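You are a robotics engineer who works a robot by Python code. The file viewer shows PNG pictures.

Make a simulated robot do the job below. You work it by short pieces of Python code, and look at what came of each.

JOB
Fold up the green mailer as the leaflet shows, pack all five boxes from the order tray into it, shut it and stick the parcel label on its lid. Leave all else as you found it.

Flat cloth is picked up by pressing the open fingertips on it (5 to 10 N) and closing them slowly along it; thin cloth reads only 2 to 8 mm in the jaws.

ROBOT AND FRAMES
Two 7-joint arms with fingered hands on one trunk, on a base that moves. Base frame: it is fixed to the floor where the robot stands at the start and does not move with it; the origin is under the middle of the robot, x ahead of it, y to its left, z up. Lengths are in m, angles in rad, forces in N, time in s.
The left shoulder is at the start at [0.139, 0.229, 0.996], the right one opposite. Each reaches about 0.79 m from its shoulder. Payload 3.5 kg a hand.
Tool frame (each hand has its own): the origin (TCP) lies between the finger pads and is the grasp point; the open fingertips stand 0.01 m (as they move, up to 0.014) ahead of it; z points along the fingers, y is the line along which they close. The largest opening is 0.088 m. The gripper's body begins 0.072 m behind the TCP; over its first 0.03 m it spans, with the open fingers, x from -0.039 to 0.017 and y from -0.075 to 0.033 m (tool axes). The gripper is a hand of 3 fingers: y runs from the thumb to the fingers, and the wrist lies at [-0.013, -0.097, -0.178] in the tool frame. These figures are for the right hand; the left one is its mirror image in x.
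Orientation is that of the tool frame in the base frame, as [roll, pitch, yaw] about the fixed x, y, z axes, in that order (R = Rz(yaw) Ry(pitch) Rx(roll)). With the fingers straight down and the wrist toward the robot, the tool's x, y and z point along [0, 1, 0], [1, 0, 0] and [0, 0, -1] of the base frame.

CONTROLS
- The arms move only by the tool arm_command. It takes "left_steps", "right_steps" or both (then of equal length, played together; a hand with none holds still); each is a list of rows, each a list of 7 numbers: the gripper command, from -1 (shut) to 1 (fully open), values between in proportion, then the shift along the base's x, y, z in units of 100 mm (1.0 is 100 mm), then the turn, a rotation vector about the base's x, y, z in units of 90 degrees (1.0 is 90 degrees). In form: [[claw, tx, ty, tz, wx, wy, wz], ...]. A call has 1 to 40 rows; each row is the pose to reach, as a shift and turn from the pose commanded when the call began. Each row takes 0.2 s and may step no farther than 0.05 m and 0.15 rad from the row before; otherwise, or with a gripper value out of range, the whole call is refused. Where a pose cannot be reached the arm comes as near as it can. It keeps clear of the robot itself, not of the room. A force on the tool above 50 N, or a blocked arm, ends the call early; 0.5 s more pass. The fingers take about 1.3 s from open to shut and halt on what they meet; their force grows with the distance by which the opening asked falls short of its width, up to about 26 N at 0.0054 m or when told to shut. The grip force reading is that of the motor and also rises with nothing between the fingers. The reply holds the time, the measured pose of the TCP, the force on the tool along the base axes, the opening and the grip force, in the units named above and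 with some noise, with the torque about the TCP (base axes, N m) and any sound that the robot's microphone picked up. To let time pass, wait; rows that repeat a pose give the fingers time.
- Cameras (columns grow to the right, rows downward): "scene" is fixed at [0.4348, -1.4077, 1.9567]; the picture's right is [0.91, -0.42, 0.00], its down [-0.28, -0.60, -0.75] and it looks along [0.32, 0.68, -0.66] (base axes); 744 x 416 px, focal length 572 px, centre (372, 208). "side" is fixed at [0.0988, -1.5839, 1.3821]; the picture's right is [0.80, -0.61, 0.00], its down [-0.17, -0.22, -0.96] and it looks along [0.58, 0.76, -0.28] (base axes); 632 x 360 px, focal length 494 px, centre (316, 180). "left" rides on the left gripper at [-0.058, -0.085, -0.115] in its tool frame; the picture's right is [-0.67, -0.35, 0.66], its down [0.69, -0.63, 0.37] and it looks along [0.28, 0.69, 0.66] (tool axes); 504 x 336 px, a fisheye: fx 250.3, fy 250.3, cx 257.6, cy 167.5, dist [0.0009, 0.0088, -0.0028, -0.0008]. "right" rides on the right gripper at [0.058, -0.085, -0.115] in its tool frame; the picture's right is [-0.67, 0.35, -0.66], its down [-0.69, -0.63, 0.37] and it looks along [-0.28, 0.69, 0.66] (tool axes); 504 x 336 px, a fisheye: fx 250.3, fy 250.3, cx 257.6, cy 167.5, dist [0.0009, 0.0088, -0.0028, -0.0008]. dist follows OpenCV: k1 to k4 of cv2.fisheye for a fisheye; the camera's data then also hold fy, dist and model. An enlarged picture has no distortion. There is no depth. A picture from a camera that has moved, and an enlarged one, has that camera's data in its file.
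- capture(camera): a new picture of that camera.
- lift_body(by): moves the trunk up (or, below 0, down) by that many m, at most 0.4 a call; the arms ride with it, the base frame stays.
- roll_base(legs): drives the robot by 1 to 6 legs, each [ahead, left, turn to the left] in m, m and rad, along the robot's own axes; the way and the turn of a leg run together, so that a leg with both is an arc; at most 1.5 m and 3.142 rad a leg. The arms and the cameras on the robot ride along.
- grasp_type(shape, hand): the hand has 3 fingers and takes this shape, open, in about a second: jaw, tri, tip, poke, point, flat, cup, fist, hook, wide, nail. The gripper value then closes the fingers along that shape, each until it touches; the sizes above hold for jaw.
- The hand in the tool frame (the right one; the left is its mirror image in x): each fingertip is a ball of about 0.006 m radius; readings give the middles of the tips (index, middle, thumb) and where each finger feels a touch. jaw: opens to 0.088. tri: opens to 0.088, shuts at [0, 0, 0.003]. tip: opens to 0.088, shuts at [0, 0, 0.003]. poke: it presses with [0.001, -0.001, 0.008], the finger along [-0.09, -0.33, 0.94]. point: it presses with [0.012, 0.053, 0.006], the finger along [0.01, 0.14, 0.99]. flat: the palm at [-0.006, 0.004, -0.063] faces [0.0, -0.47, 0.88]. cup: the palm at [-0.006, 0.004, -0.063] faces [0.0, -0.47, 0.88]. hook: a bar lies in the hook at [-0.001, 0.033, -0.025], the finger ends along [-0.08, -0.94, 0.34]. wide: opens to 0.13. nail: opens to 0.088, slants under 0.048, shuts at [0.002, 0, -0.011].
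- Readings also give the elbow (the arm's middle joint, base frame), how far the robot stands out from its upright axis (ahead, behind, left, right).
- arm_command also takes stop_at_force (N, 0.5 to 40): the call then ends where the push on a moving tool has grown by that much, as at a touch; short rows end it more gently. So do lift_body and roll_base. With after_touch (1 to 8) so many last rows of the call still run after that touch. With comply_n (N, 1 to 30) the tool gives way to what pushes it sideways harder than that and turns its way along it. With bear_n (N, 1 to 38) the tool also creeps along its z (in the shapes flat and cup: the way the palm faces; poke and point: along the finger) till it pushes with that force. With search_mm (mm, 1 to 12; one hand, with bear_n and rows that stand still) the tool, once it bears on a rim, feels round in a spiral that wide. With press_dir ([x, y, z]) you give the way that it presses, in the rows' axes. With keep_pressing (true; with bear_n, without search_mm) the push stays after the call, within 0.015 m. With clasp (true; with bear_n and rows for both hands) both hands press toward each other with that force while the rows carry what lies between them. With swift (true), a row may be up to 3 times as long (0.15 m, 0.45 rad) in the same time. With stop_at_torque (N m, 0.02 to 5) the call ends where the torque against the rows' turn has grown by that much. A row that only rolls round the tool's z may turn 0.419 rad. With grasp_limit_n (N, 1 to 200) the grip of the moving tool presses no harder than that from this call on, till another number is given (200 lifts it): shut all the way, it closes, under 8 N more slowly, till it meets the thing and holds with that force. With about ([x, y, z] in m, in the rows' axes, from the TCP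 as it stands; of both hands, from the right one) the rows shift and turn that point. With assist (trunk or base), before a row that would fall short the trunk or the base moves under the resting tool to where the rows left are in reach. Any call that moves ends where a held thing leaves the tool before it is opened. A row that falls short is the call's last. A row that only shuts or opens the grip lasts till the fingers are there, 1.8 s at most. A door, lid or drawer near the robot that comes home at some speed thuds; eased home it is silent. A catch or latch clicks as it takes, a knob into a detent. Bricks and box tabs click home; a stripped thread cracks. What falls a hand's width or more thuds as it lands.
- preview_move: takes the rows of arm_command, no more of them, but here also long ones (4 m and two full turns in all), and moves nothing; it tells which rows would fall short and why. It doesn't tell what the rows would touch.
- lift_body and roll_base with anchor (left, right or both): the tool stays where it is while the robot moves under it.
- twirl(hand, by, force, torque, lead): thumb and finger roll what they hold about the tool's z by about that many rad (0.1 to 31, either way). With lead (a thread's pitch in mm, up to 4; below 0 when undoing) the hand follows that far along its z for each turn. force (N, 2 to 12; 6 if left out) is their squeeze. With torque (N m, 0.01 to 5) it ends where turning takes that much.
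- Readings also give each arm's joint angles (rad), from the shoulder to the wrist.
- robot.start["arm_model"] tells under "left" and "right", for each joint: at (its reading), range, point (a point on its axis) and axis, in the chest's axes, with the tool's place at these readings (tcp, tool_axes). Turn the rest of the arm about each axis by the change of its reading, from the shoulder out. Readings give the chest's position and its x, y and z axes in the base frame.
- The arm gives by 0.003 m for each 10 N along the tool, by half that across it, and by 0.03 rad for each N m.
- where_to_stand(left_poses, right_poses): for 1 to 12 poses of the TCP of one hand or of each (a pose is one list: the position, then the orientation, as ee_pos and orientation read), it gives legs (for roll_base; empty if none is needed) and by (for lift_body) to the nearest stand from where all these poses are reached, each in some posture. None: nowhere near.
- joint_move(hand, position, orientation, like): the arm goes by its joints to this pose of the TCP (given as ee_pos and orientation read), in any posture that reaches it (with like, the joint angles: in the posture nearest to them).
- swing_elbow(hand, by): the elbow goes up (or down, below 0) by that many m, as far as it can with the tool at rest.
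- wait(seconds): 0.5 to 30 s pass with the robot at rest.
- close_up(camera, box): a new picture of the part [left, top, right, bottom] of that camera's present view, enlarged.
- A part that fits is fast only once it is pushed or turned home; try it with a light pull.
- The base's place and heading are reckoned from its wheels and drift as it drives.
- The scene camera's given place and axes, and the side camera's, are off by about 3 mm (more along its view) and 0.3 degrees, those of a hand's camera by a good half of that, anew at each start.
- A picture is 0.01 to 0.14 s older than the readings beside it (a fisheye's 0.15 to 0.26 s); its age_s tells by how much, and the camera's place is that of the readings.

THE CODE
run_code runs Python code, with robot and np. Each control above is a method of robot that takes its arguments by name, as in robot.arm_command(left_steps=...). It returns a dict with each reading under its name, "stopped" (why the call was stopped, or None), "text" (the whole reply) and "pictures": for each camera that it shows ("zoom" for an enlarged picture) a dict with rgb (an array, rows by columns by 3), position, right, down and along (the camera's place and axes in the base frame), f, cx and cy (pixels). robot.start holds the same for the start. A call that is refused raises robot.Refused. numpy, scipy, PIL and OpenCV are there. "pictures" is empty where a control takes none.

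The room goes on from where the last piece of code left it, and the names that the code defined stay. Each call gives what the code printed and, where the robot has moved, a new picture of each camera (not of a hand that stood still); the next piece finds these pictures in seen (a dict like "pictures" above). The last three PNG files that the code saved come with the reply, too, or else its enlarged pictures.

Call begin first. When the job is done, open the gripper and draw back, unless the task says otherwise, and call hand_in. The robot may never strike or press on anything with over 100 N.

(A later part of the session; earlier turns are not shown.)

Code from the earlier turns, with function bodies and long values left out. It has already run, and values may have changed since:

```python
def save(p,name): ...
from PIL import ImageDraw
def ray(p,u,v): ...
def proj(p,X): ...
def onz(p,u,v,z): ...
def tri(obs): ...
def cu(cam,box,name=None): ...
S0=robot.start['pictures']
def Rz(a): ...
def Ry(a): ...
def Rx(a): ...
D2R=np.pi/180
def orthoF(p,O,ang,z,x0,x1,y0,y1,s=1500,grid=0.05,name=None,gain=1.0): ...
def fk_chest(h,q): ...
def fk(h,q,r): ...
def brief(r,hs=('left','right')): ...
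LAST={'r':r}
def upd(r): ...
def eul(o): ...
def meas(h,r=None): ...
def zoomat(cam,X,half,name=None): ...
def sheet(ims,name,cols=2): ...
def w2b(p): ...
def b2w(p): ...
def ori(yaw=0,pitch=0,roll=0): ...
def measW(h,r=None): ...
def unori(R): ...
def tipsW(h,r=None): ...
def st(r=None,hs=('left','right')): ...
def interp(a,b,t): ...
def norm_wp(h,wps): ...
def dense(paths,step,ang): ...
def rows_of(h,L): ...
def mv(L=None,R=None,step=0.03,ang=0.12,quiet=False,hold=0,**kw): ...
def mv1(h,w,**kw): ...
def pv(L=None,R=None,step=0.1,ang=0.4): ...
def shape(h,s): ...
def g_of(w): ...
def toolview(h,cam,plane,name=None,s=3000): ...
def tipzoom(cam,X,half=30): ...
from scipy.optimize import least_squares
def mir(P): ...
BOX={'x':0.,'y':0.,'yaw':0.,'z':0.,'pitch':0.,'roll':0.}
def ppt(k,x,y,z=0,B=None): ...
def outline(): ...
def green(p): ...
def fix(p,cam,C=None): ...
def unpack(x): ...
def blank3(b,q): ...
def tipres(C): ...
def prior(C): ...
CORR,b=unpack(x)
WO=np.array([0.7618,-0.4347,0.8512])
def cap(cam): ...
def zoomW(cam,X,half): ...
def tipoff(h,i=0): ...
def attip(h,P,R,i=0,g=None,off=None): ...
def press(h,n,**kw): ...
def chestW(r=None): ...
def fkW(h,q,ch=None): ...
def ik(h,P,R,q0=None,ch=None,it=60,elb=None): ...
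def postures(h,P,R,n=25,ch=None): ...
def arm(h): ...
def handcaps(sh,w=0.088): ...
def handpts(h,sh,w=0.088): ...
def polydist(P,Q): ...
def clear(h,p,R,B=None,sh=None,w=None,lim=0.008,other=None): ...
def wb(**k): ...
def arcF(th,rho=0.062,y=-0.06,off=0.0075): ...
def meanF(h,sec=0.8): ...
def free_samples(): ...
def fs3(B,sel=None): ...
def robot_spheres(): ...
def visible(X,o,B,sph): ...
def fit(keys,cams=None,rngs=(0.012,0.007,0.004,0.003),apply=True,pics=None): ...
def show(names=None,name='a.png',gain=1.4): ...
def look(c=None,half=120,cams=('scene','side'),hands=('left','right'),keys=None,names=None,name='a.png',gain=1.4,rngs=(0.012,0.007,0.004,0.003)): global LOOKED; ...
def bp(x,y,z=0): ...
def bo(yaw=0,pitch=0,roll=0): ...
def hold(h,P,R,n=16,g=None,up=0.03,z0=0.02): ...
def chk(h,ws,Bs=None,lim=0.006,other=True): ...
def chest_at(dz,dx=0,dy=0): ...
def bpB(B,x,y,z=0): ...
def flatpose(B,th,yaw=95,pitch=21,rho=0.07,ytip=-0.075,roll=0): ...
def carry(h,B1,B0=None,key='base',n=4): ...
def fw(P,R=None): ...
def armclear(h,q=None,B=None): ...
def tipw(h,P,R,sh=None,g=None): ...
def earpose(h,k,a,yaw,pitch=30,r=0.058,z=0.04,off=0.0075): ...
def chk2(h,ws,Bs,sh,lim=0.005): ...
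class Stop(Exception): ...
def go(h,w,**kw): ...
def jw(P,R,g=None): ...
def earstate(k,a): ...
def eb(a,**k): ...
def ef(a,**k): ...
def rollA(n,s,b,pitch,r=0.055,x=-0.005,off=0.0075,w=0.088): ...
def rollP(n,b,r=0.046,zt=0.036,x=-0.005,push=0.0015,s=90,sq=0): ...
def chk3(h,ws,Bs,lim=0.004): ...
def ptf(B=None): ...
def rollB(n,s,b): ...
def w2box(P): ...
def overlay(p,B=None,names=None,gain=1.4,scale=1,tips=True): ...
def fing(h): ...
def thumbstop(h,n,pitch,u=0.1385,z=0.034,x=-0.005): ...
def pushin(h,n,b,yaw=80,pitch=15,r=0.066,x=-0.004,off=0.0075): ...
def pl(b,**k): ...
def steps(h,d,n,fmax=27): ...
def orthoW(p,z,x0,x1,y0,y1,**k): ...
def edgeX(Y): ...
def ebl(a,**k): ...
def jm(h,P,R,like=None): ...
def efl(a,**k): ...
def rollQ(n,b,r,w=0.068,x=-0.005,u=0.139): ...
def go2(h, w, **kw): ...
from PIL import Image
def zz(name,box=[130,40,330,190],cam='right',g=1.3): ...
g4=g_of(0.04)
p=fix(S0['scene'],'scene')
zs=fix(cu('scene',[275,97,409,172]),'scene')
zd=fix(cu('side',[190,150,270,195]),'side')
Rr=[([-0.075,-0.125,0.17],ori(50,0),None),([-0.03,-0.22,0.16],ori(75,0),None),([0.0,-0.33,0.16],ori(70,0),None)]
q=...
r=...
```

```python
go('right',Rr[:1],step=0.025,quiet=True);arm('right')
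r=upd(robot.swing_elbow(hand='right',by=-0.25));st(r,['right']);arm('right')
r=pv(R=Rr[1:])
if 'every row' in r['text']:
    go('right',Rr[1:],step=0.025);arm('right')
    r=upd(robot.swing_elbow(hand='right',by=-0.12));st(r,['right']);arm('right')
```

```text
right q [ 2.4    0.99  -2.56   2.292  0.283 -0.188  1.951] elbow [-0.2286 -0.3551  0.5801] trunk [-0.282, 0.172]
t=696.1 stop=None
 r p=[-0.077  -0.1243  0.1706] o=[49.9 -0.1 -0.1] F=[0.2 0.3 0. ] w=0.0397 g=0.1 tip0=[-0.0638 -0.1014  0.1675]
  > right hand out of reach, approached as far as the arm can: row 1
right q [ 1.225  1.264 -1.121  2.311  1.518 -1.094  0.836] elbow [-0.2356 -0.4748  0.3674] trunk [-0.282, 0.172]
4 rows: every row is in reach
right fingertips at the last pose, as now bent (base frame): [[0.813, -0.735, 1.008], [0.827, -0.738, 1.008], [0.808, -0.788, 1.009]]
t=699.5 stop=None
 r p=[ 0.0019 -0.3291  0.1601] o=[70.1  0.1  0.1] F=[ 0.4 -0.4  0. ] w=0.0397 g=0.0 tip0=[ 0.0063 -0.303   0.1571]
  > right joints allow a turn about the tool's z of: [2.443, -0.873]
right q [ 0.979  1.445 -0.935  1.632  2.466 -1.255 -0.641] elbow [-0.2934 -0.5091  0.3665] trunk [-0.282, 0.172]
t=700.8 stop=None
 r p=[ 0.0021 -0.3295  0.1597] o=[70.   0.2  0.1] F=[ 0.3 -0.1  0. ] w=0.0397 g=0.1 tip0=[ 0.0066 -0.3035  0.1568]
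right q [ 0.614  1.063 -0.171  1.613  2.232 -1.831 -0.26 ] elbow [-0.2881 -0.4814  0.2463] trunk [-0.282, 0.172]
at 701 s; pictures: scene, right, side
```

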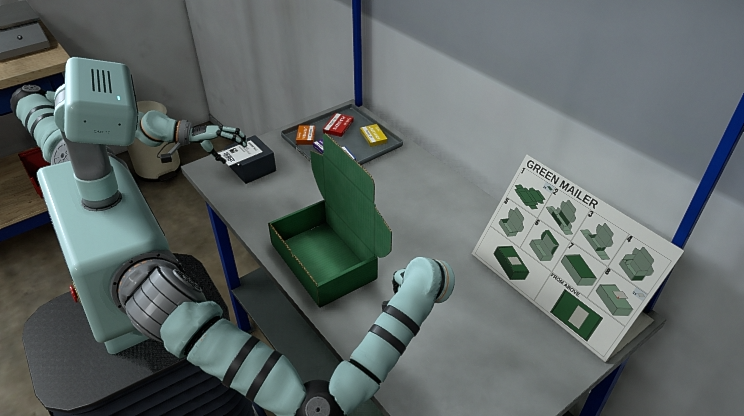

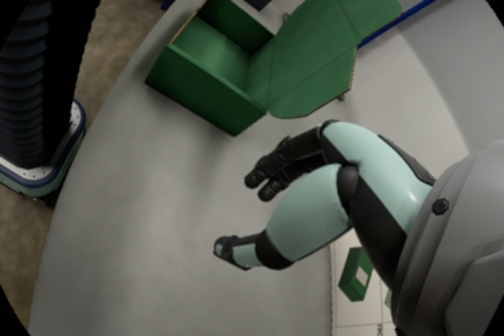

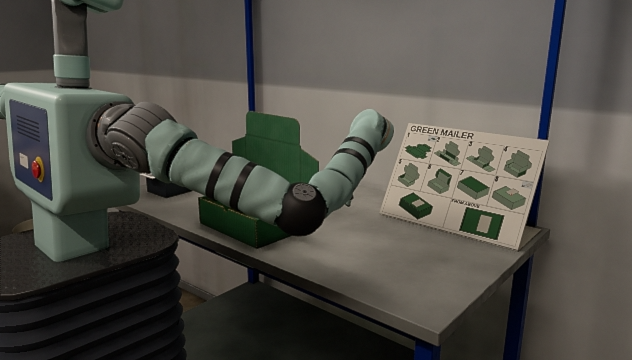

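```python
L=[([0.02,0.36,0.23],ori(-5,30),None),([0.19,0.45,0.2],ori(10,25),None)]
r=pv(L=L)
if 'every row' in r['text']:
    go('left',L,step=0.03);arm('left')
    V1=cap('left');z1=zoomW('left',[0.33,0.46,0.01],110)
    Image.fromarray(z1['rgb']).resize((z1['rgb'].shape[1]*3,z1['rgb'].shape[0]*3),Image.LANCZOS).save('a.png');print(z1['rgb'].shape)
```

```text
4 rows: every row is in reach
left fingertips at the last pose, as now bent (base frame): [[0.919, 0.047, 1.064], [0.913, 0.06, 1.065], [0.848, 0.028, 1.031]]
t=705.0 stop=None
 l p=[0.1877 0.4518 0.1997] o=[ 9.9 24.6 -0.2] F=[0.6 0.6 0.9] w=0.0683 g=0.1 tip0=[0.2261 0.4532 0.212 ]
  > left joints allow a turn about the tool's z of: [0.349, -2.094]
left q [ 0.826  1.223 -0.611  1.421  0.941 -0.85   0.974] elbow [-0.2589  0.4929  0.3063] trunk [-0.282, 0.172]
(504, 504, 3)
at 705 s; pictures: scene, left, side, a.png
```

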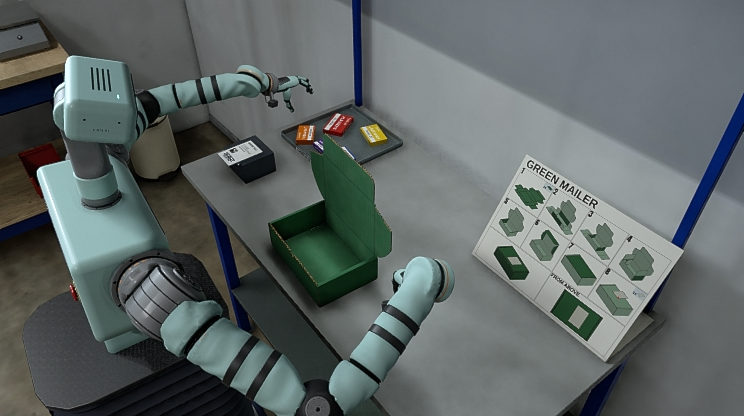

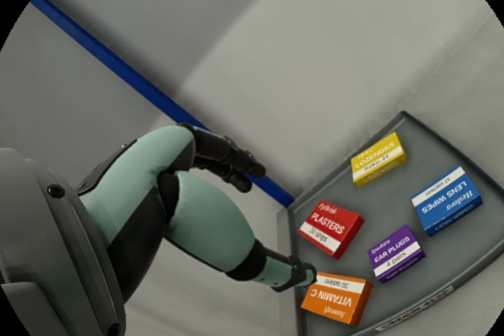

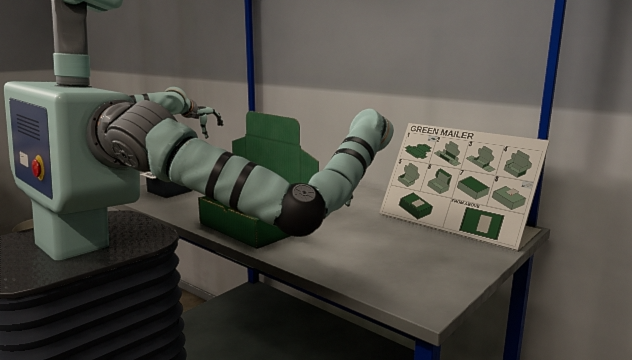

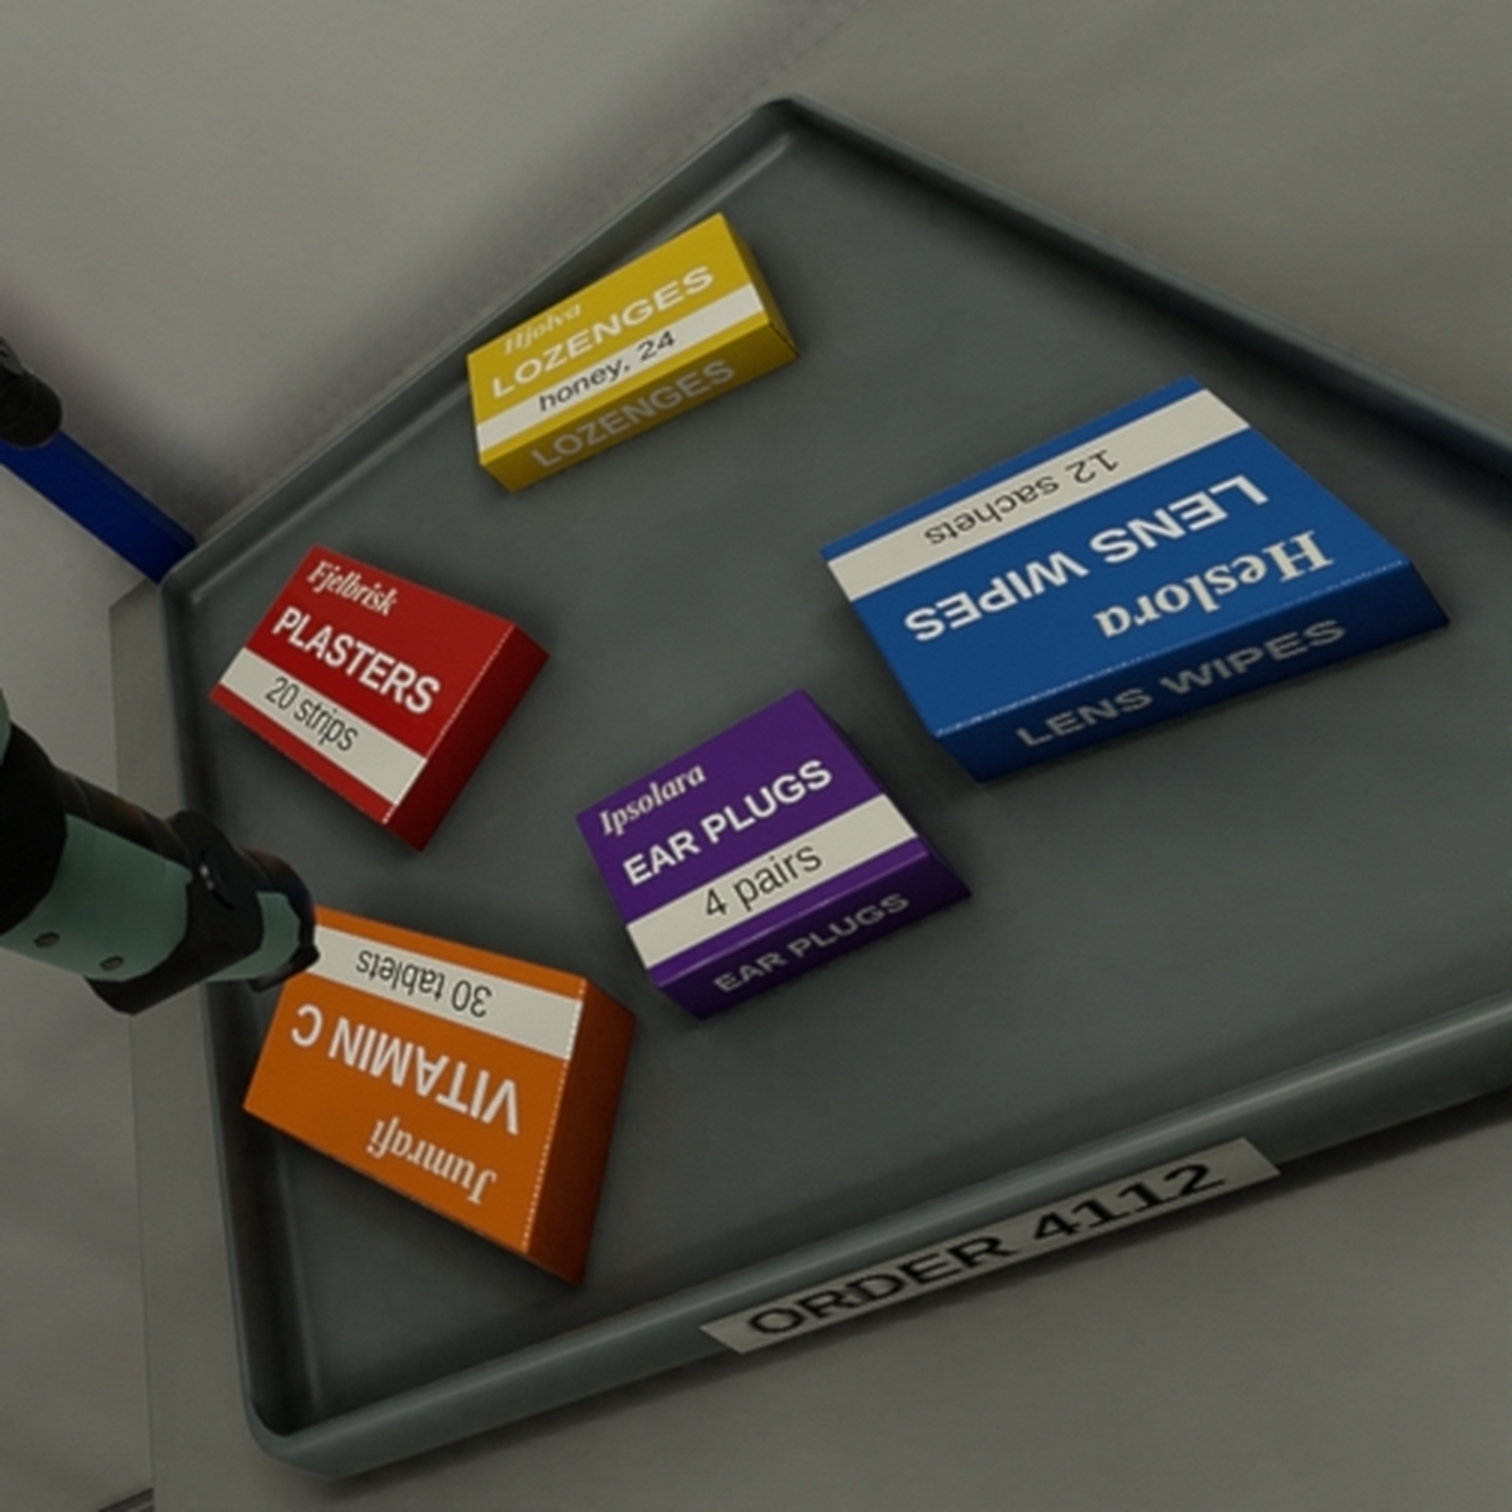

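```python
OBS={'yellow':[(z1,3,dict(A=(467,353),B=(722,213),C=(765,312),D=(481,463),c=(800,355),d=(513,491))),(zs,2,dict(D=(948,341),A=(1128,301),B=(1246,463),C=(1060,506),c=(1063,552),b=(1245,508),d=(950,386)))],
'red':[(z1,3,dict(A=(316,545),B=(516,622),C=(384,823),D=(211,695),b=(549,657),c=(420,853))),(zs,2,dict(A=(871,223),B=(738,398),C=(530,351),D=(670,180),b=(739,443),c=(533,397),a=(872,268)))],
'orange':[(z1,3,dict(A=(524,1253),B=(244,1106),D=(586,977),a=(581,1287),d=(636,1019))),(zs,2,dict(A=(236,475),B=(267,317),C=(444,318),D=(419,477),a=(240,527),d=(421,527)))],
'purple':[(z1,3,dict(A=(576,814),B=(803,689),C=(925,852),D=(655,985),c=(971,895),d=(701,1020))),(zs,2,dict(D=(423,510),d=(426,558)))],
'blue':[(z1,3,dict(A=(1409,560),B=(936,735),C=(820,552),D=(1193,377),a=(1450,622),b=(979,782))),(zs,2,dict(C=(780,546),D=(897,682)))]}
def corner(v,k):
    x,y,a,L,W,H,z0=v;s={'a':(-1,1),'b':(1,1),'c':(1,-1),'d':(-1,-1)}[k.lower()]
    return np.array([x,y,z0+(H if k.isupper() else 0)])+Rz(a*D2R)@[s[0]*L/2,s[1]*W/2,0]
IT={}
for n,obs in OBS.items():
    p,s,d=obs[0];A=b2w(onz(p,d['A'][0]/s,d['A'][1]/s,WO[2]+0.025));B=b2w(onz(p,d['B'][0]/s,d['B'][1]/s,WO[2]+0.025))
    v0=[*((A+B)/2)[:2],np.degrees(np.arctan2(*(B-A)[1::-1])),0.08,0.05,0.02,0.003]
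    def res(v):
        out=[]
        for p,s,d in obs:
            for k,uv in d.items():
                X=corner(v,k);out+=list((proj(p,w2b(X))[0]-(np.array(uv)+0.5)/s+0.0)*np.linalg.norm(w2b(X)-p['position'])/p['f']*1000)
        return out
    so=least_squares(res,v0,x_scale=[.01,.01,5,.01,.01,.01,.01]);IT[n]=so.x
    print(n,np.round(so.x,4),'rms',round(np.sqrt(np.mean(so.fun**2)),2))
for n,a,b in [('far-right',(790,96),(1420,478)),('far-left',(162,582),(845,76))]:
    X,e=tri([(z1,a[0]/3,a[1]/3),(zs,b[0]/2,b[1]/2)]);print(n,b2w(X),e)
for uv in [(285,1445),(1100,255),(1500,1015),(700,1310),(200,900),(500,345)]: print(b2w(onz(z1,uv[0]/3,uv[1]/3,WO[2]+0.022)))
```

```text
yellow [   0.4162    0.3967 -102.0242    0.0933    0.0582    0.0173    0.0049] rms 0.91
red [   0.3506    0.5163 -145.5338    0.1025    0.0686    0.0169    0.005 ] rms 0.59
orange [ 0.2288  0.5242 55.0162  0.0831  0.0537  0.0192  0.0044] rms 0.89
purple [  0.2455   0.4335 -86.3895   0.0586   0.0437   0.0175   0.0042] rms 0.87
blue [ 0.2683  0.3502 84.8089  0.0741  0.052   0.0193  0.0035] rms 0.58
far-right [0.4698 0.3061 0.0221] [0.0018, 0.0018]
far-left [0.451  0.5939 0.0232] [0.0005, 0.0005]
[0.1647 0.5719 0.022 ]
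[0.3344 0.2997 0.022 ]
[0.1773 0.3548 0.022 ]
[0.1687 0.4759 0.022 ]
[0.2972 0.5856 0.022 ]
[0.4485 0.425  0.022 ]
at 705 s; pictures: none, as the robot has not moved
```

```python
z=fix(cu('scene',[0,0,372,208]),'scene');Image.fromarray(np.clip((z['rgb']/255.)**0.7*255*1.2,0,255).astype('uint8')).resize((1488,832)).save('a.png')
p=fix(S0['scene'],'scene')
for n,uv,zz_ in [('bench top corner',(68,50),0.88),('bench top corner',(68,50),0.8),('shelf',(45,205),0.25),('shelf2',(0,240),0.2)]: print(n,b2w(onz(p,*uv,zz_)))
def base_now():
    x,y,h=LAST['r']['robot x, y, heading'];return np.r_[b2w([x,y,0])[:2],np.degrees(h)-8.48]
print(base_now(),chestW()[0])
def chest_base(X,Y,H,dz=0):
    c,C=chest_at(dz);b=base_now();Q=Rz((H-b[2])*D2R);return np.r_[X,Y,0]+Q@(c-np.r_[b[:2],0]),Q@C
def rep(h,P,R,ch,n=14):
    o=postures(h,np.array(P,float),R,n,ch)
    if not o: return 'none'
    return ' | '.join('%.2f %s e%s'%(m,np.round(q,1),np.round(e,2)) for m,q,e in o[:2])
for X0,dz in [(0.0,-0.05),(-0.08,-0.05)]:
    ch=chest_base(X0,0.92,3,dz);print('X0',X0,dz)
    for n,v in IT.items():
        y=(v[2]+90+90)%180-90
        print(' ',n,round(y),rep('right',[v[0],v[1],0.012],ori(y),ch))
    for Y in (0.19,0.085,0.056): print('  place',Y,rep('right',[-0.02,Y,0.012],ori(-90),ch))
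```

```text
bench top corner [-0.2963  1.5961  0.0288]
bench top corner [-0.2831  1.784  -0.0512]
shelf [-0.6263  1.5157 -0.6012]
shelf2 [-0.8404  1.45   -0.6512]
[-0.4696  0.0054 -0.917 ] [-0.4723  0.0046  0.3583]
X0 0.0 -0.05
  yellow -12 0.60 [ 0.5  0.2  1.1  1.9  1.  -2.2  0.1] e[0.2  0.62 0.03] | 0.59 [ 1.4  0.2  2.   1.9  0.1 -2.  -0.9] e[0.37 0.69 0.19]
  red -56 0.09 [-0.   0.3  0.3  2.4  0.8 -2.5  1.7] e[0.06 0.58 0.02] | 0.08 [ 0.3 -0.2  0.7  2.4  0.3 -2.2  0.9] e[0.12 0.73 0.  ]
  orange -35 none
  purple 4 0.25 [-0.1  0.2  1.2  2.3  1.8 -2.4  0.2] e[0.02 0.6  0.01] | 0.25 [-0.   0.2  1.2  2.3  1.8 -2.4  0.2] e[0.02 0.6  0.01]
  blue -5 0.53 [-0.2  0.5  1.1  2.   1.6 -1.9  0.1] e[-0.02  0.52  0.06] | 0.36 [ 1.3  0.6  2.2  2.   0.2 -2.4 -1.2] e[0.35 0.57 0.22]
  place 0.19 0.54 [ 0.1  0.5  2.   1.7  0.6 -1.9  0.3] e[0.07 0.51 0.05] | 0.54 [ 0.1  0.5  2.   1.7  0.6 -1.9  0.3] e[0.07 0.51 0.05]
  place 0.085 0.83 [-0.2  0.7  1.7  1.2  0.7 -1.5  0.4] e[-0.01  0.46  0.11] | 0.80 [-0.2  0.7  1.8  1.2  0.7 -1.5  0.4] e[-0.01  0.46  0.11]
  place 0.056 0.85 [-0.2  0.9  1.7  0.9  0.7 -1.4  0.4] e[-0.01  0.44  0.14] | 0.83 [-0.2  0.9  1.7  0.9  0.7 -1.4  0.3] e[-0.01  0.44  0.14]
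X0 -0.08 -0.05
  yellow -12 0.89 [ 0.1  1.1  0.2  1.6  1.3 -1.3  0.7] e[0.03 0.41 0.17] | 0.89 [ 0.1  1.5 -0.3  1.6  1.4 -0.8  0.8] e[0.04 0.39 0.27]
  red -56 0.35 [ 0.2  0.4  0.2  2.2  0.8 -2.4  1.8] e[0.05 0.56 0.03] | 0.35 [ 0.2  0.3  0.3  2.2  0.7 -2.4  1.7] e[0.05 0.58 0.02]
  orange -35 none
  purple 4 0.39 [-0.4  0.7  0.7  2.1  1.5 -1.5  0.3] e[-0.12  0.47  0.12] | 0.37 [ 1.5  0.3  2.2  2.1  0.2 -2.4 -1.3] e[0.3  0.66 0.23]
  blue -5 0.68 [-0.4  0.9  0.7  1.8  1.5 -1.3  0.2] e[-0.1   0.43  0.15] | 0.53 [ 1.2  0.4  2.   1.9  0.3 -2.3 -1. ] e[0.27 0.62 0.18]
  place 0.19 0.72 [ 0.1  0.4  1.7  1.8  0.6 -1.9  0.6] e[-0.02  0.53  0.04] | 0.72 [-0.2  0.4  1.5  1.8  0.8 -1.9  0.9] e[-0.1   0.53  0.05]
  place 0.085 0.99 [-0.1  0.7  1.6  1.2  0.7 -1.6  0.6] e[-0.06  0.46  0.11] | 0.83 [-0.3  0.8  1.4  1.2  0.9 -1.5  0.8] e[-0.11  0.45  0.13]
  place 0.056 0.98 [-0.1  0.9  1.6  1.   0.6 -1.5  0.5] e[-0.05  0.43  0.13] | 0.92 [-0.2  0.9  1.4  1.   0.8 -1.4  0.6] e[-0.08  0.43  0.14]
at 705 s; pictures: a.png
```

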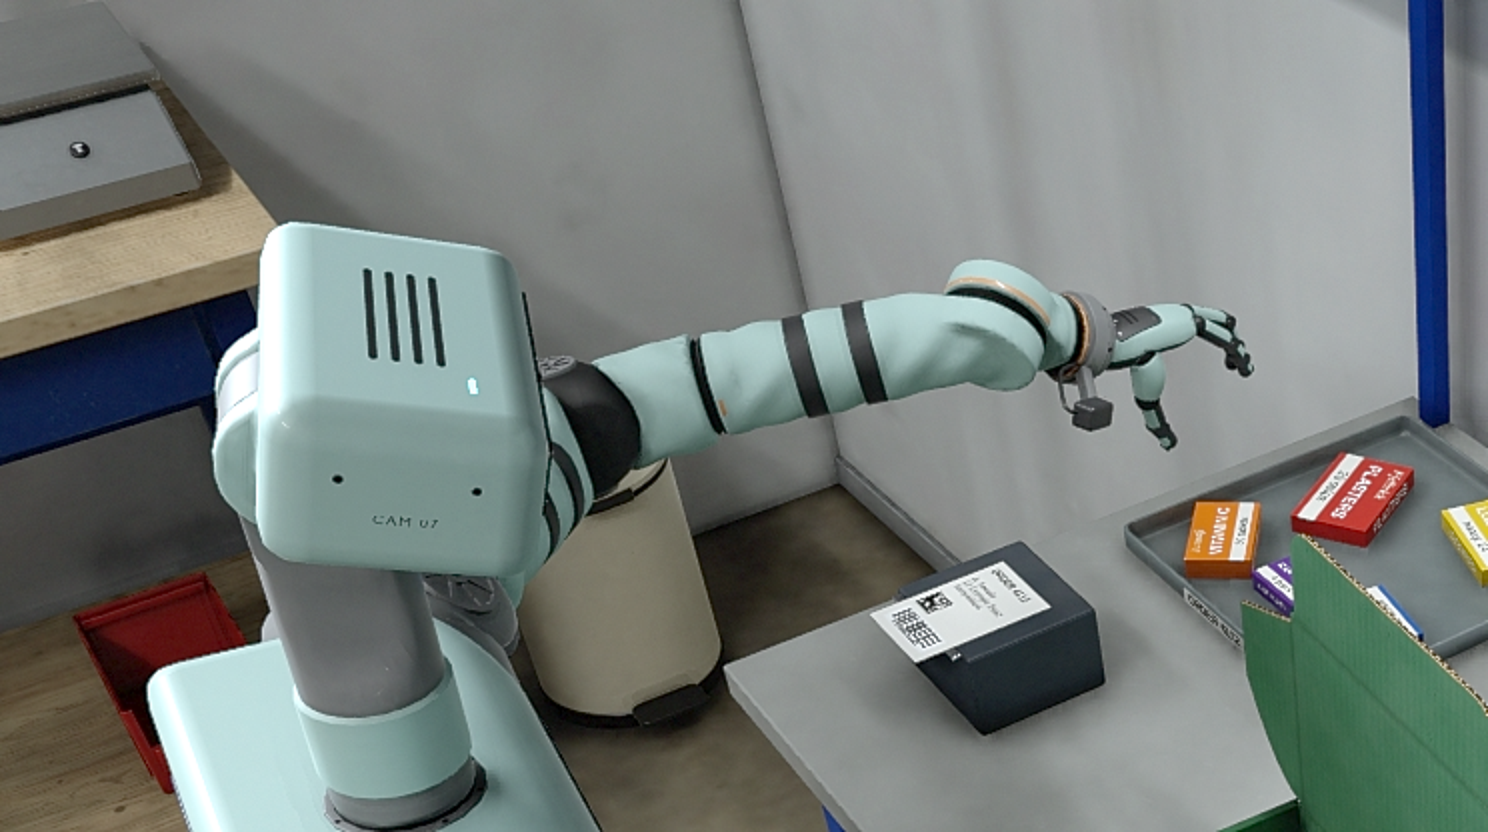

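```python
ch0=chestW();q=np.zeros(7);q[3]=0.035;pts=fkW('right',q,ch0)[2];print('max reach',np.linalg.norm(pts[5]-pts[1]),np.round(pts,3))
def rep2(h,P,R,ch,n=16,zmin=0.22):
    o=[t for t in postures(h,np.array(P,float),R,n,ch) if t[2][2]>zmin]
    if not o: return 'none'
    m,q,e=o[0];return '%.2f %s e%s'%(m,np.round(q,1),np.round(e,2))
for X0,dz in [(-0.12,0.0),(-0.17,0.0),(-0.17,-0.06)]:
    ch=chest_base(X0,0.91,0,dz);print('X0',X0,dz)
    for n,v in IT.items():
        y=(v[2]+90+90)%180-90
        print(' ',n,round(y),rep2('right',[v[0],v[1],0.012],ori(y),ch),' up:',rep2('right',[v[0],v[1],0.08],ori(y),ch))
    for Y in (0.056,0.0,-0.05): print('  place',Y,rep2('right',[-0.02,Y,0.012],ori(-90),ch),' up:',rep2('right',[-0.02,Y,0.11],ori(-90),ch))
```

```text
max reach 0.5879706083241456 [[-0.439 -0.168  0.356]
 [-0.44  -0.235  0.356]
 [-0.447 -0.235  0.266]
 [-0.434 -0.236  0.053]
 [-0.467 -0.235 -0.037]
 [-0.475 -0.235 -0.231]
 [-0.477 -0.235 -0.286]]
X0 -0.12 0.0
  yellow -12 1.24 [ 0.5  1.1 -0.4  1.3  1.2 -1.   0.6] e[0.03 0.42 0.23]  up: 1.12 [ 0.4  1.  -0.1  1.4  1.2 -1.3  0.6] e[0.03 0.43 0.22]
  red -56 0.20 [ 1.7  1.1 -2.4  1.8 -2.6  1.1 -1. ] e[0.16 0.48 0.43]  up: 0.40 [ 1.7  1.3 -2.2  1.9  1.3 -1.3  2.6] e[0.12 0.45 0.45]
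  orange -35 0.21 [ 1.2  1.6 -1.9  2.3  0.7 -1.3  2.6] e[0.04 0.39 0.39]  up: 0.12 [ 0.   1.5 -0.3  2.4  1.1 -1.6  2.1] e[-0.06  0.37  0.32]
  purple 4 0.62 [-0.3  1.3 -0.   1.9  1.2 -0.7  0.5] e[-0.12  0.38  0.29]  up: 0.52 [-0.4  1.4  0.2  2.   1.4 -0.9  0.5] e[-0.13  0.37  0.31]
  blue -5 0.90 [-0.2  1.2  0.1  1.6  1.4 -0.9  0.3] e[-0.11  0.39  0.25]  up: 0.80 [-0.3  1.3  0.2  1.7  1.5 -1.   0.4] e[-0.11  0.37  0.29]
  place 0.056 0.73 [-0.4  1.1  0.7  1.   1.  -1.1  1.1] e[-0.17  0.4   0.24]  up: 0.58 [-0.6  1.1  0.9  1.1  1.2 -1.3  1.1] e[-0.19  0.39  0.28]
  place 0.0 none  up: 0.55 [ 0.2  1.2  1.6  0.6  0.2 -1.3  0.4] e[-0.05  0.38  0.27]
  place -0.05 none  up: none
X0 -0.17 0.0
  yellow -12 0.96 [ 0.7  1.  -0.6  1.   1.3 -0.9  0.5] e[0.04 0.44 0.25]  up: 1.10 [ 0.7  1.1 -0.6  1.1  1.4 -1.1  0.6] e[0.03 0.43 0.28]
  red -56 0.79 [ 0.7  1.  -0.8  1.6  1.1 -1.8  2.2] e[0.04 0.45 0.24]  up: 0.22 [ 1.9  1.1 -2.4  1.7 -2.3  1.1 -1.3] e[0.11 0.49 0.46]
  orange -35 0.37 [ 1.3  1.5 -1.9  2.1  0.8 -1.2  2.5] e[0.02 0.4  0.39]  up: 0.27 [ 0.3  1.4 -0.5  2.2  1.1 -1.7  2. ] e[-0.07  0.38  0.3 ]
  purple 4 0.74 [ 0.1  1.5 -0.5  1.8  1.3 -0.6  0.6] e[-0.1   0.37  0.32]  up: 0.63 [ 0.3  1.8 -0.7  1.9  1.4 -0.5  0.6] e[-0.09  0.37  0.41]
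  blue -5 1.05 [ 0.   1.1  0.   1.5  1.4 -1.   0.3] e[-0.11  0.4   0.22]  up: 0.95 [-0.   1.4 -0.   1.6  1.6 -1.   0.4] e[-0.11  0.37  0.3 ]
  place 0.056 0.86 [ 0.4  1.7 -1.6  0.9 -1.2  0.3 -2.1] e[-0.1   0.37  0.37]  up: 0.64 [-0.5  1.3  0.7  1.1  1.2 -1.3  1.2] e[-0.21  0.38  0.3 ]
  place 0.0 none  up: 0.42 [ 0.4  1.2  1.6  0.5 -0.1 -1.2  0.4] e[-0.07  0.38  0.29]
  place -0.05 none  up: none
X0 -0.17 -0.06
  yellow -12 1.23 [ 0.7  1.3 -0.6  1.3  1.4 -1.   0.7] e[0.03 0.41 0.22]  up: 1.17 [ 0.8  1.3 -0.5  1.3  1.5 -1.2  0.7] e[0.03 0.4  0.25]
  red -56 0.53 [ 1.5  1.4 -1.7  1.8  1.4 -1.5  2.5] e[0.09 0.43 0.33]  up: 0.62 [ 1.   1.3 -0.8  1.9  1.5 -2.   2.4] e[0.06 0.41 0.26]
  orange -35 0.19 [ 0.2  1.5 -0.4  2.3  1.1 -1.7  2.1] e[-0.06  0.37  0.24]  up: 0.19 [-0.7  2.1  0.5  2.3  1.3 -1.3  2.2] e[-0.04  0.4   0.41]
  purple 4 0.59 [-0.3  1.8 -0.1  1.9  1.4 -0.4  0.7] e[-0.08  0.38  0.35]  up: 0.55 [-0.6  1.6  0.5  2.   1.6 -0.8  0.5] e[-0.13  0.37  0.33]
  blue -5 0.87 [-0.1  1.7 -0.1  1.6  1.7 -0.6  0.4] e[-0.09  0.37  0.31]  up: 0.66 [ 1.6  0.4  1.9  1.7 -0.1 -2.  -1. ] e[0.21 0.63 0.26]
  place 0.056 0.64 [ 0.5  1.9 -1.8  1.1 -1.   0.3 -2.4] e[-0.09  0.38  0.36]  up: 0.57 [ 1.1  1.1  2.   1.2 -0.7 -1.3 -0.1] e[0.07 0.42 0.26]
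  place 0.0 0.37 [ 0.6  1.2  2.2  0.4 -0.6 -1.   0.2] e[-0.04  0.38  0.22]  up: 0.56 [ 0.5  1.3  1.6  0.6  0.1 -1.4  0.4] e[-0.05  0.38  0.23]
  place -0.05 none  up: none
at 705 s; pictures: none, as the robot has not moved
```

```python
L=[([0.05,0.36,0.21],ori(-30,15),g4),(bp(-0.005,0.2,0.16),bo(-75,0),g4),(bp(-0.005,0.127,0.12),bo(-90,0),g4),(bp(-0.005,0.127,0.045),bo(-90,0),g4)]
r=pv(L=L);chk('left',L)
q=None
for w in L:
    q,e,pts=ik('left',np.array(w[0]),w[1],q);print(np.round(q,2),round(e,4),np.round(pts[3],2),armclear('left',q))
if 'every row' in r['text']:
    go('left',L[:3],step=0.025,quiet=True);arm('left')
    go('left',L[3:],step=0.012,stop_at_force=5)
```

```text
7 rows: every row is in reach
left fingertips at the last pose, as now bent (base frame): [[0.729, -0.348, 0.892], [0.744, -0.345, 0.893], [0.722, -0.267, 0.893]]
[ 0.68  1.6  -0.64  1.82  1.93 -0.68  0.01] 0.0 [-0.34  0.53  0.38] {}
[ 0.95  1.23 -0.81  1.87  2.14 -1.26 -0.22] 0.0 [-0.24  0.49  0.32] {}
[ 1.01  0.98 -0.89  1.76  2.11 -1.35 -0.36] 0.0002 [-0.2   0.44  0.28] {}
[ 0.89  0.89 -0.92  1.66  1.98 -1.26 -0.49] 0.0001 [-0.21  0.43  0.24] {'lfL': 23}
left q [ 0.988  0.977 -0.859  1.778  2.098 -1.356 -0.344] elbow [-0.1983  0.4406  0.2821] trunk [-0.282, 0.172]
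t=712.9 stop=None
 l p=[-0.0148  0.131   0.0428] o=[-90.2   0.   -0.1] F=[ 0.6 -0.9 -0.1] w=0.0404 g=0.0 tip0=[-0.0204  0.1049  0.04  ]
  > left joints allow a turn about the tool's z of: [3.84, -2.269]
at 713 s; pictures: scene, left, side
```

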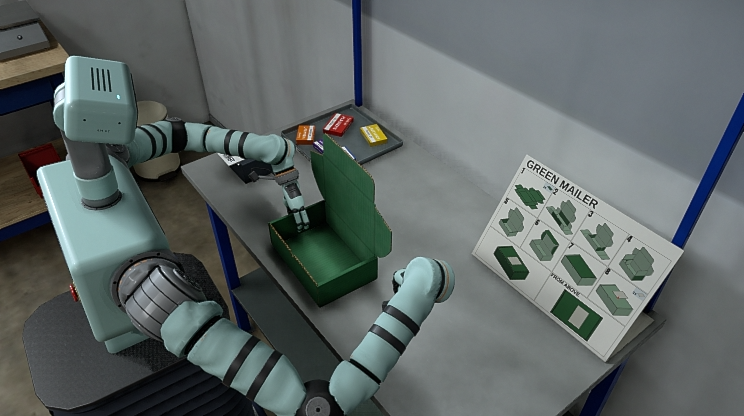

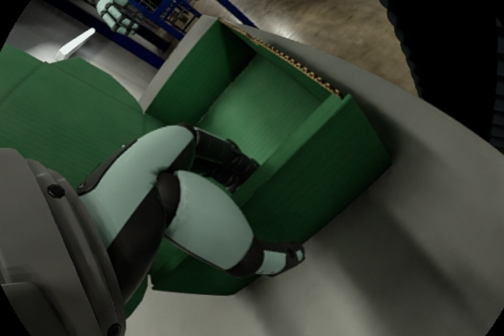

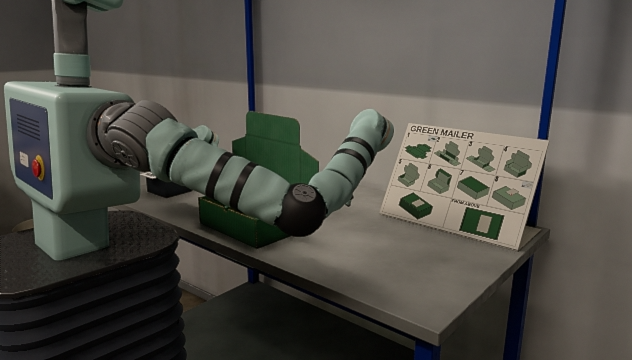

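```python
go('left',[(None,None,-1)],hold=2,grasp_limit_n=10)
B1=wb(x=-0.015,y=0.09,yaw=0)
go('left',carry('left',B1,n=3),step=0.01,ang=0.05,stop_at_force=8)
go('left',[(None,None,g4)],hold=2,quiet=True)
p,R=measW('left')
go('left',[(p+[0,0,0.09],R,None)],step=0.015,quiet=True)
BOX.update(x=-0.015,y=0.09,yaw=0)
look(keys='x y yaw',rngs=(0.015,0.008,0.004,0.003))
for P,Rr_ in [([-0.13,0.25,0.2],ori(-40,40)),([-0.17,0.12,0.25],ori(-70,45)),([-0.15,0.1,0.22],ori(-70,30))]:
    q,e,pts=ik('left',np.array(P),Rr_);print(P,np.round(q,2),round(e,4),np.round(pts[3],2))
```

```text
t=715.2 stop=None
 l p=[-0.0149  0.1313  0.0428] o=[-90.2   0.   -0.1] F=[-0.2  0.  -0.2] w=0.0040 g=10.2 tip0=[-0.0211  0.124   0.0387]
  > left_mean force: [0.08, 0.08, 0.06]
  > left_touch: [[-0.0051, 0.0036, 0.0044], [0.0099, 0.0029, 0.0024], [0.0002, -0.0067, 0.0028]]
  > right_mean force: [0.13, -0.07, 0.1]
  > left joints allow a turn about the tool's z of: [3.84, -2.269]
t=719.1 stop=None
 l p=[-0.0204  0.2169  0.0422] o=[-90.1   0.1  -0.1] F=[0.5 0.5 0.4] w=0.0040 g=9.8 tip0=[-0.0248  0.2102  0.0384]
  > left_touch: [[-0.0046, 0.0027, 0.0035], [0.0087, 0.0041, 0.0029], [-0.0004, -0.0064, 0.0033]]
  > left joints allow a turn about the tool's z of: [3.665, -2.443]
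fit {'x': '-17.1(0.2)', 'y': '88.7(0.2)', 'yaw': '-1.3(0.1)'} n 1036 med 0.7
[-0.13, 0.25, 0.2] [-0.68  1.44  0.34  2.48  2.28 -0.01 -1.02] 0.0032 [-0.49  0.54  0.34]
[-0.17, 0.12, 0.25] [ 0.06  1.01 -0.    2.48  2.1  -0.79 -0.41] 0.0175 [-0.4   0.5   0.19]
[-0.15, 0.1, 0.22] [ 0.29  0.56 -0.    2.48  1.86 -1.6   0.23] 0.0095 [-0.33  0.4   0.11]
at 723 s; pictures: scene, left, side, a.png
```

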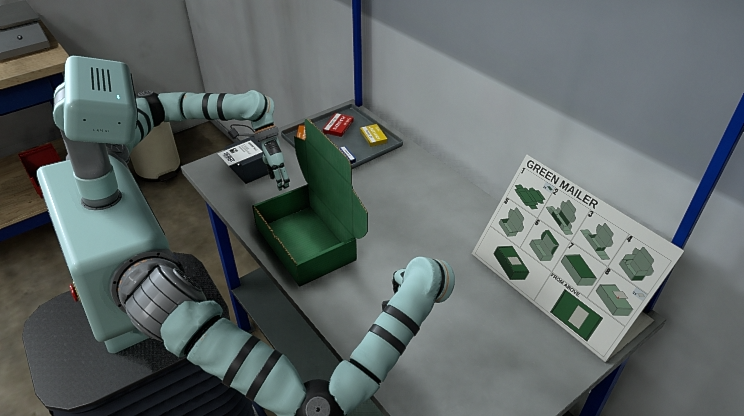

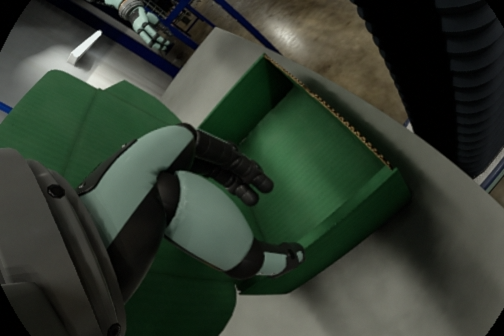

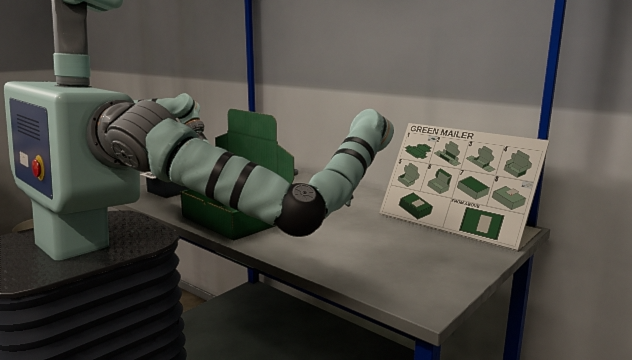

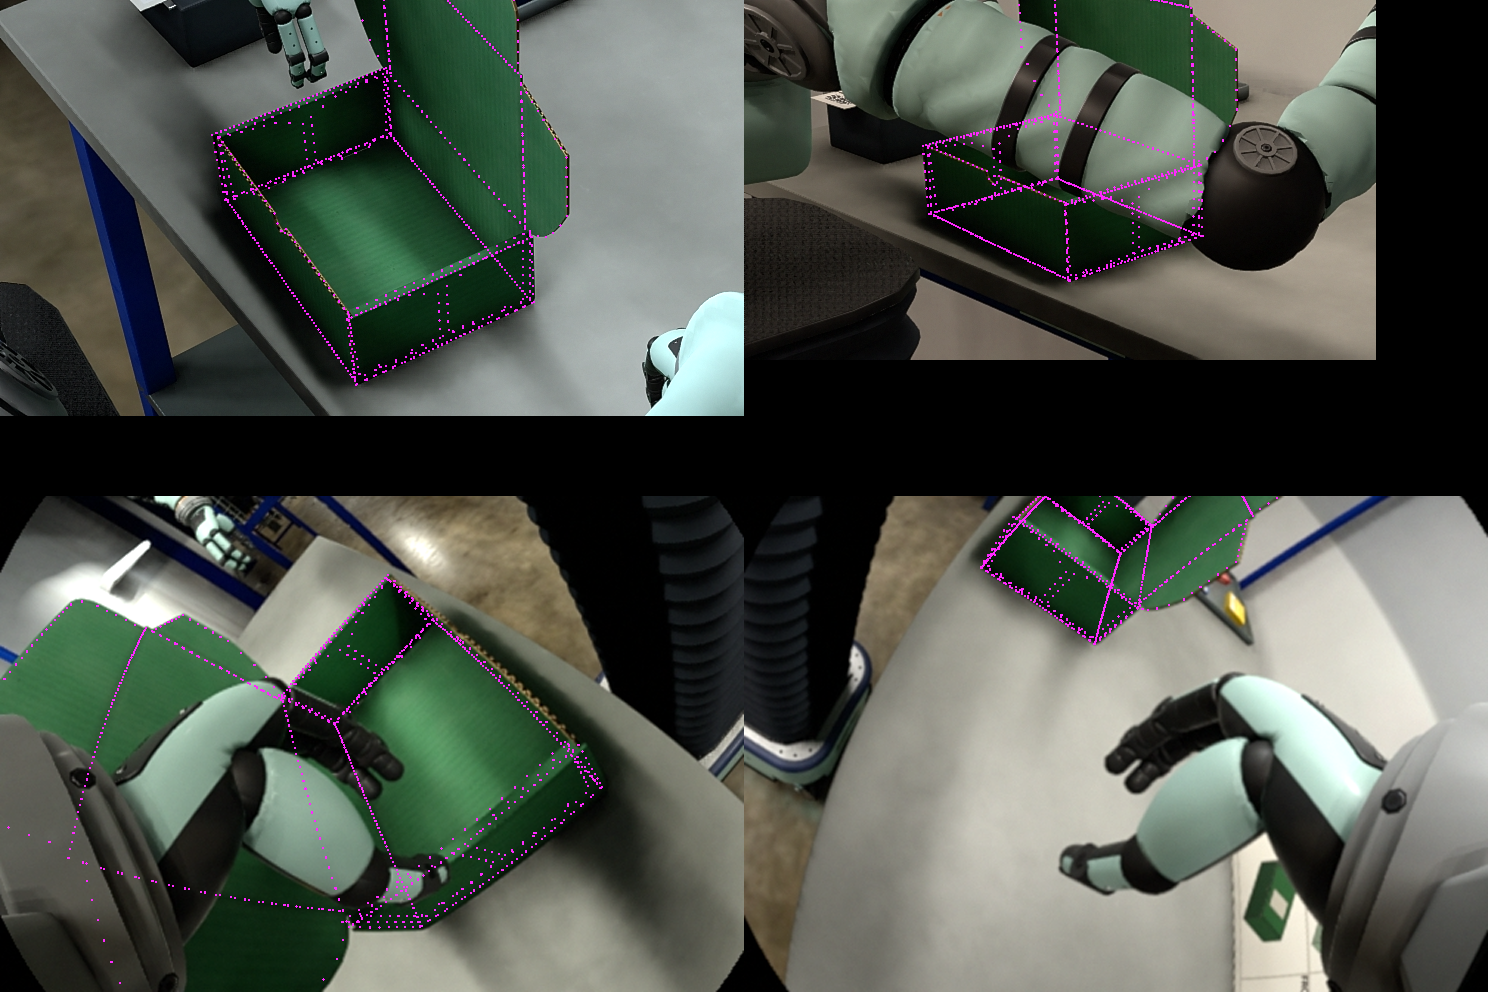

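```python
go('left',[([-0.05,0.2,0.2],ori(-80,10),None)],step=0.02,quiet=True);arm('left')
BOXtrue=dict(BOX)
r=upd(robot.roll_base(legs=[[-0.08,0,0],[-0.02,0.93,0]]));print(r['stopped'],base_now(),r['stands out'])
z=fix(cu('scene',[0,60,372,330]),'scene');Image.fromarray(np.clip((z['rgb']/255.)**0.7*255*1.2,0,255).astype('uint8')).resize((1488,1488*z['rgb'].shape[0]//z['rgb'].shape[1])).save('a.png');zb=z
```

```text
left q [ 0.799  1.346 -0.606  2.004  2.337 -1.197 -0.38 ] elbow [-0.2821  0.5099  0.3313] trunk [-0.282, 0.172]
None [-0.5677  0.9591 -0.5732] [0.511, 0.255, 0.577, 0.555]
at 730 s; pictures: scene, right, left, side, a.png
```

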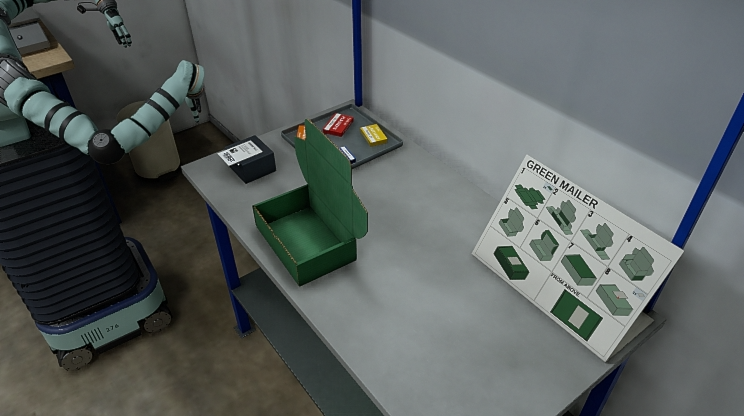

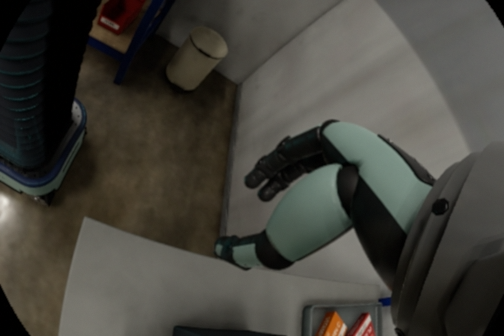

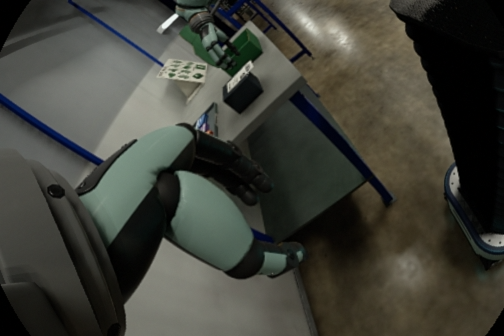

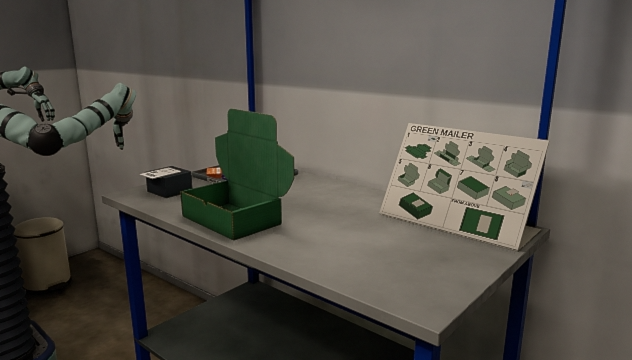

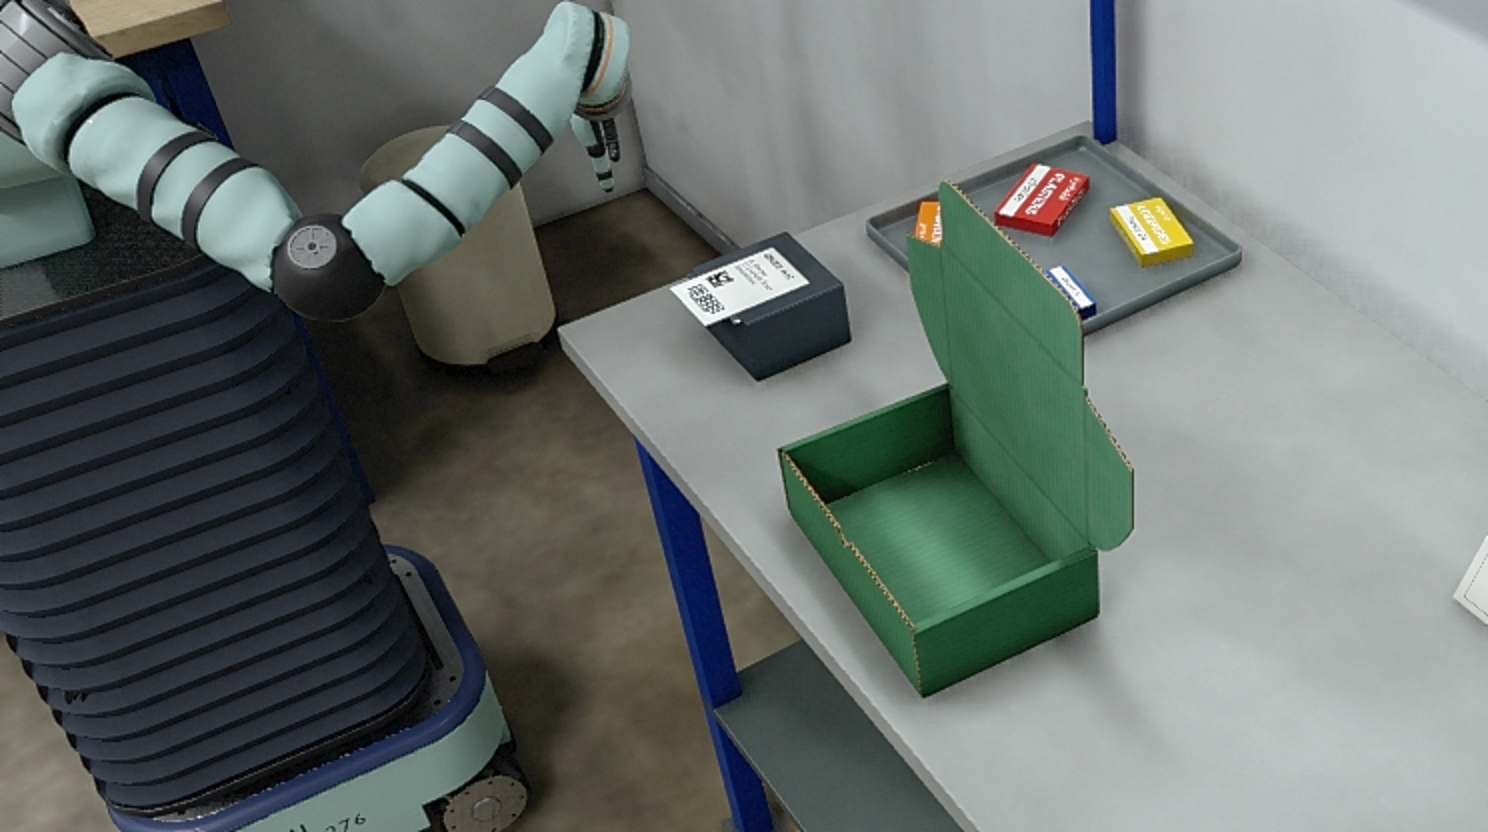

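```python
p=fix(S0['scene'],'scene')
for uv in [(158,335),(77,371)]: print(b2w(onz(p,*uv,0.0)))
print(tipsW('right'))
T3=tipsW('right');zs_=[]
ims=[]
for cam in ('scene','side'):
    z=zoomW(cam,T3.mean(0) if hasattr(T3,'mean') else np.mean(T3,0),62 if cam=='scene' else 53);zs_.append(z)
    I=Image.fromarray(np.clip(z['rgb']*1.6,0,255).astype('uint8'));D=ImageDraw.Draw(I)
    for t in T3:
        u,v=proj(z,w2b(t))[0];D.ellipse([u-2,v-2,u+2,v+2],fill=(255,0,0))
    ims.append(I)
S=Image.new('RGB',(1376,416));S.paste(ims[0],(0,0));S.paste(ims[1],(744,0));S.save('a.png')
```

```text
[-0.4248  0.743  -0.8512]
[-0.7424  0.7527 -0.8512]
[[-0.0909  0.6512  0.1557]
 [-0.0779  0.6466  0.1553]
 [-0.1039  0.6003  0.1571]]
at 730 s; pictures: a.png
```

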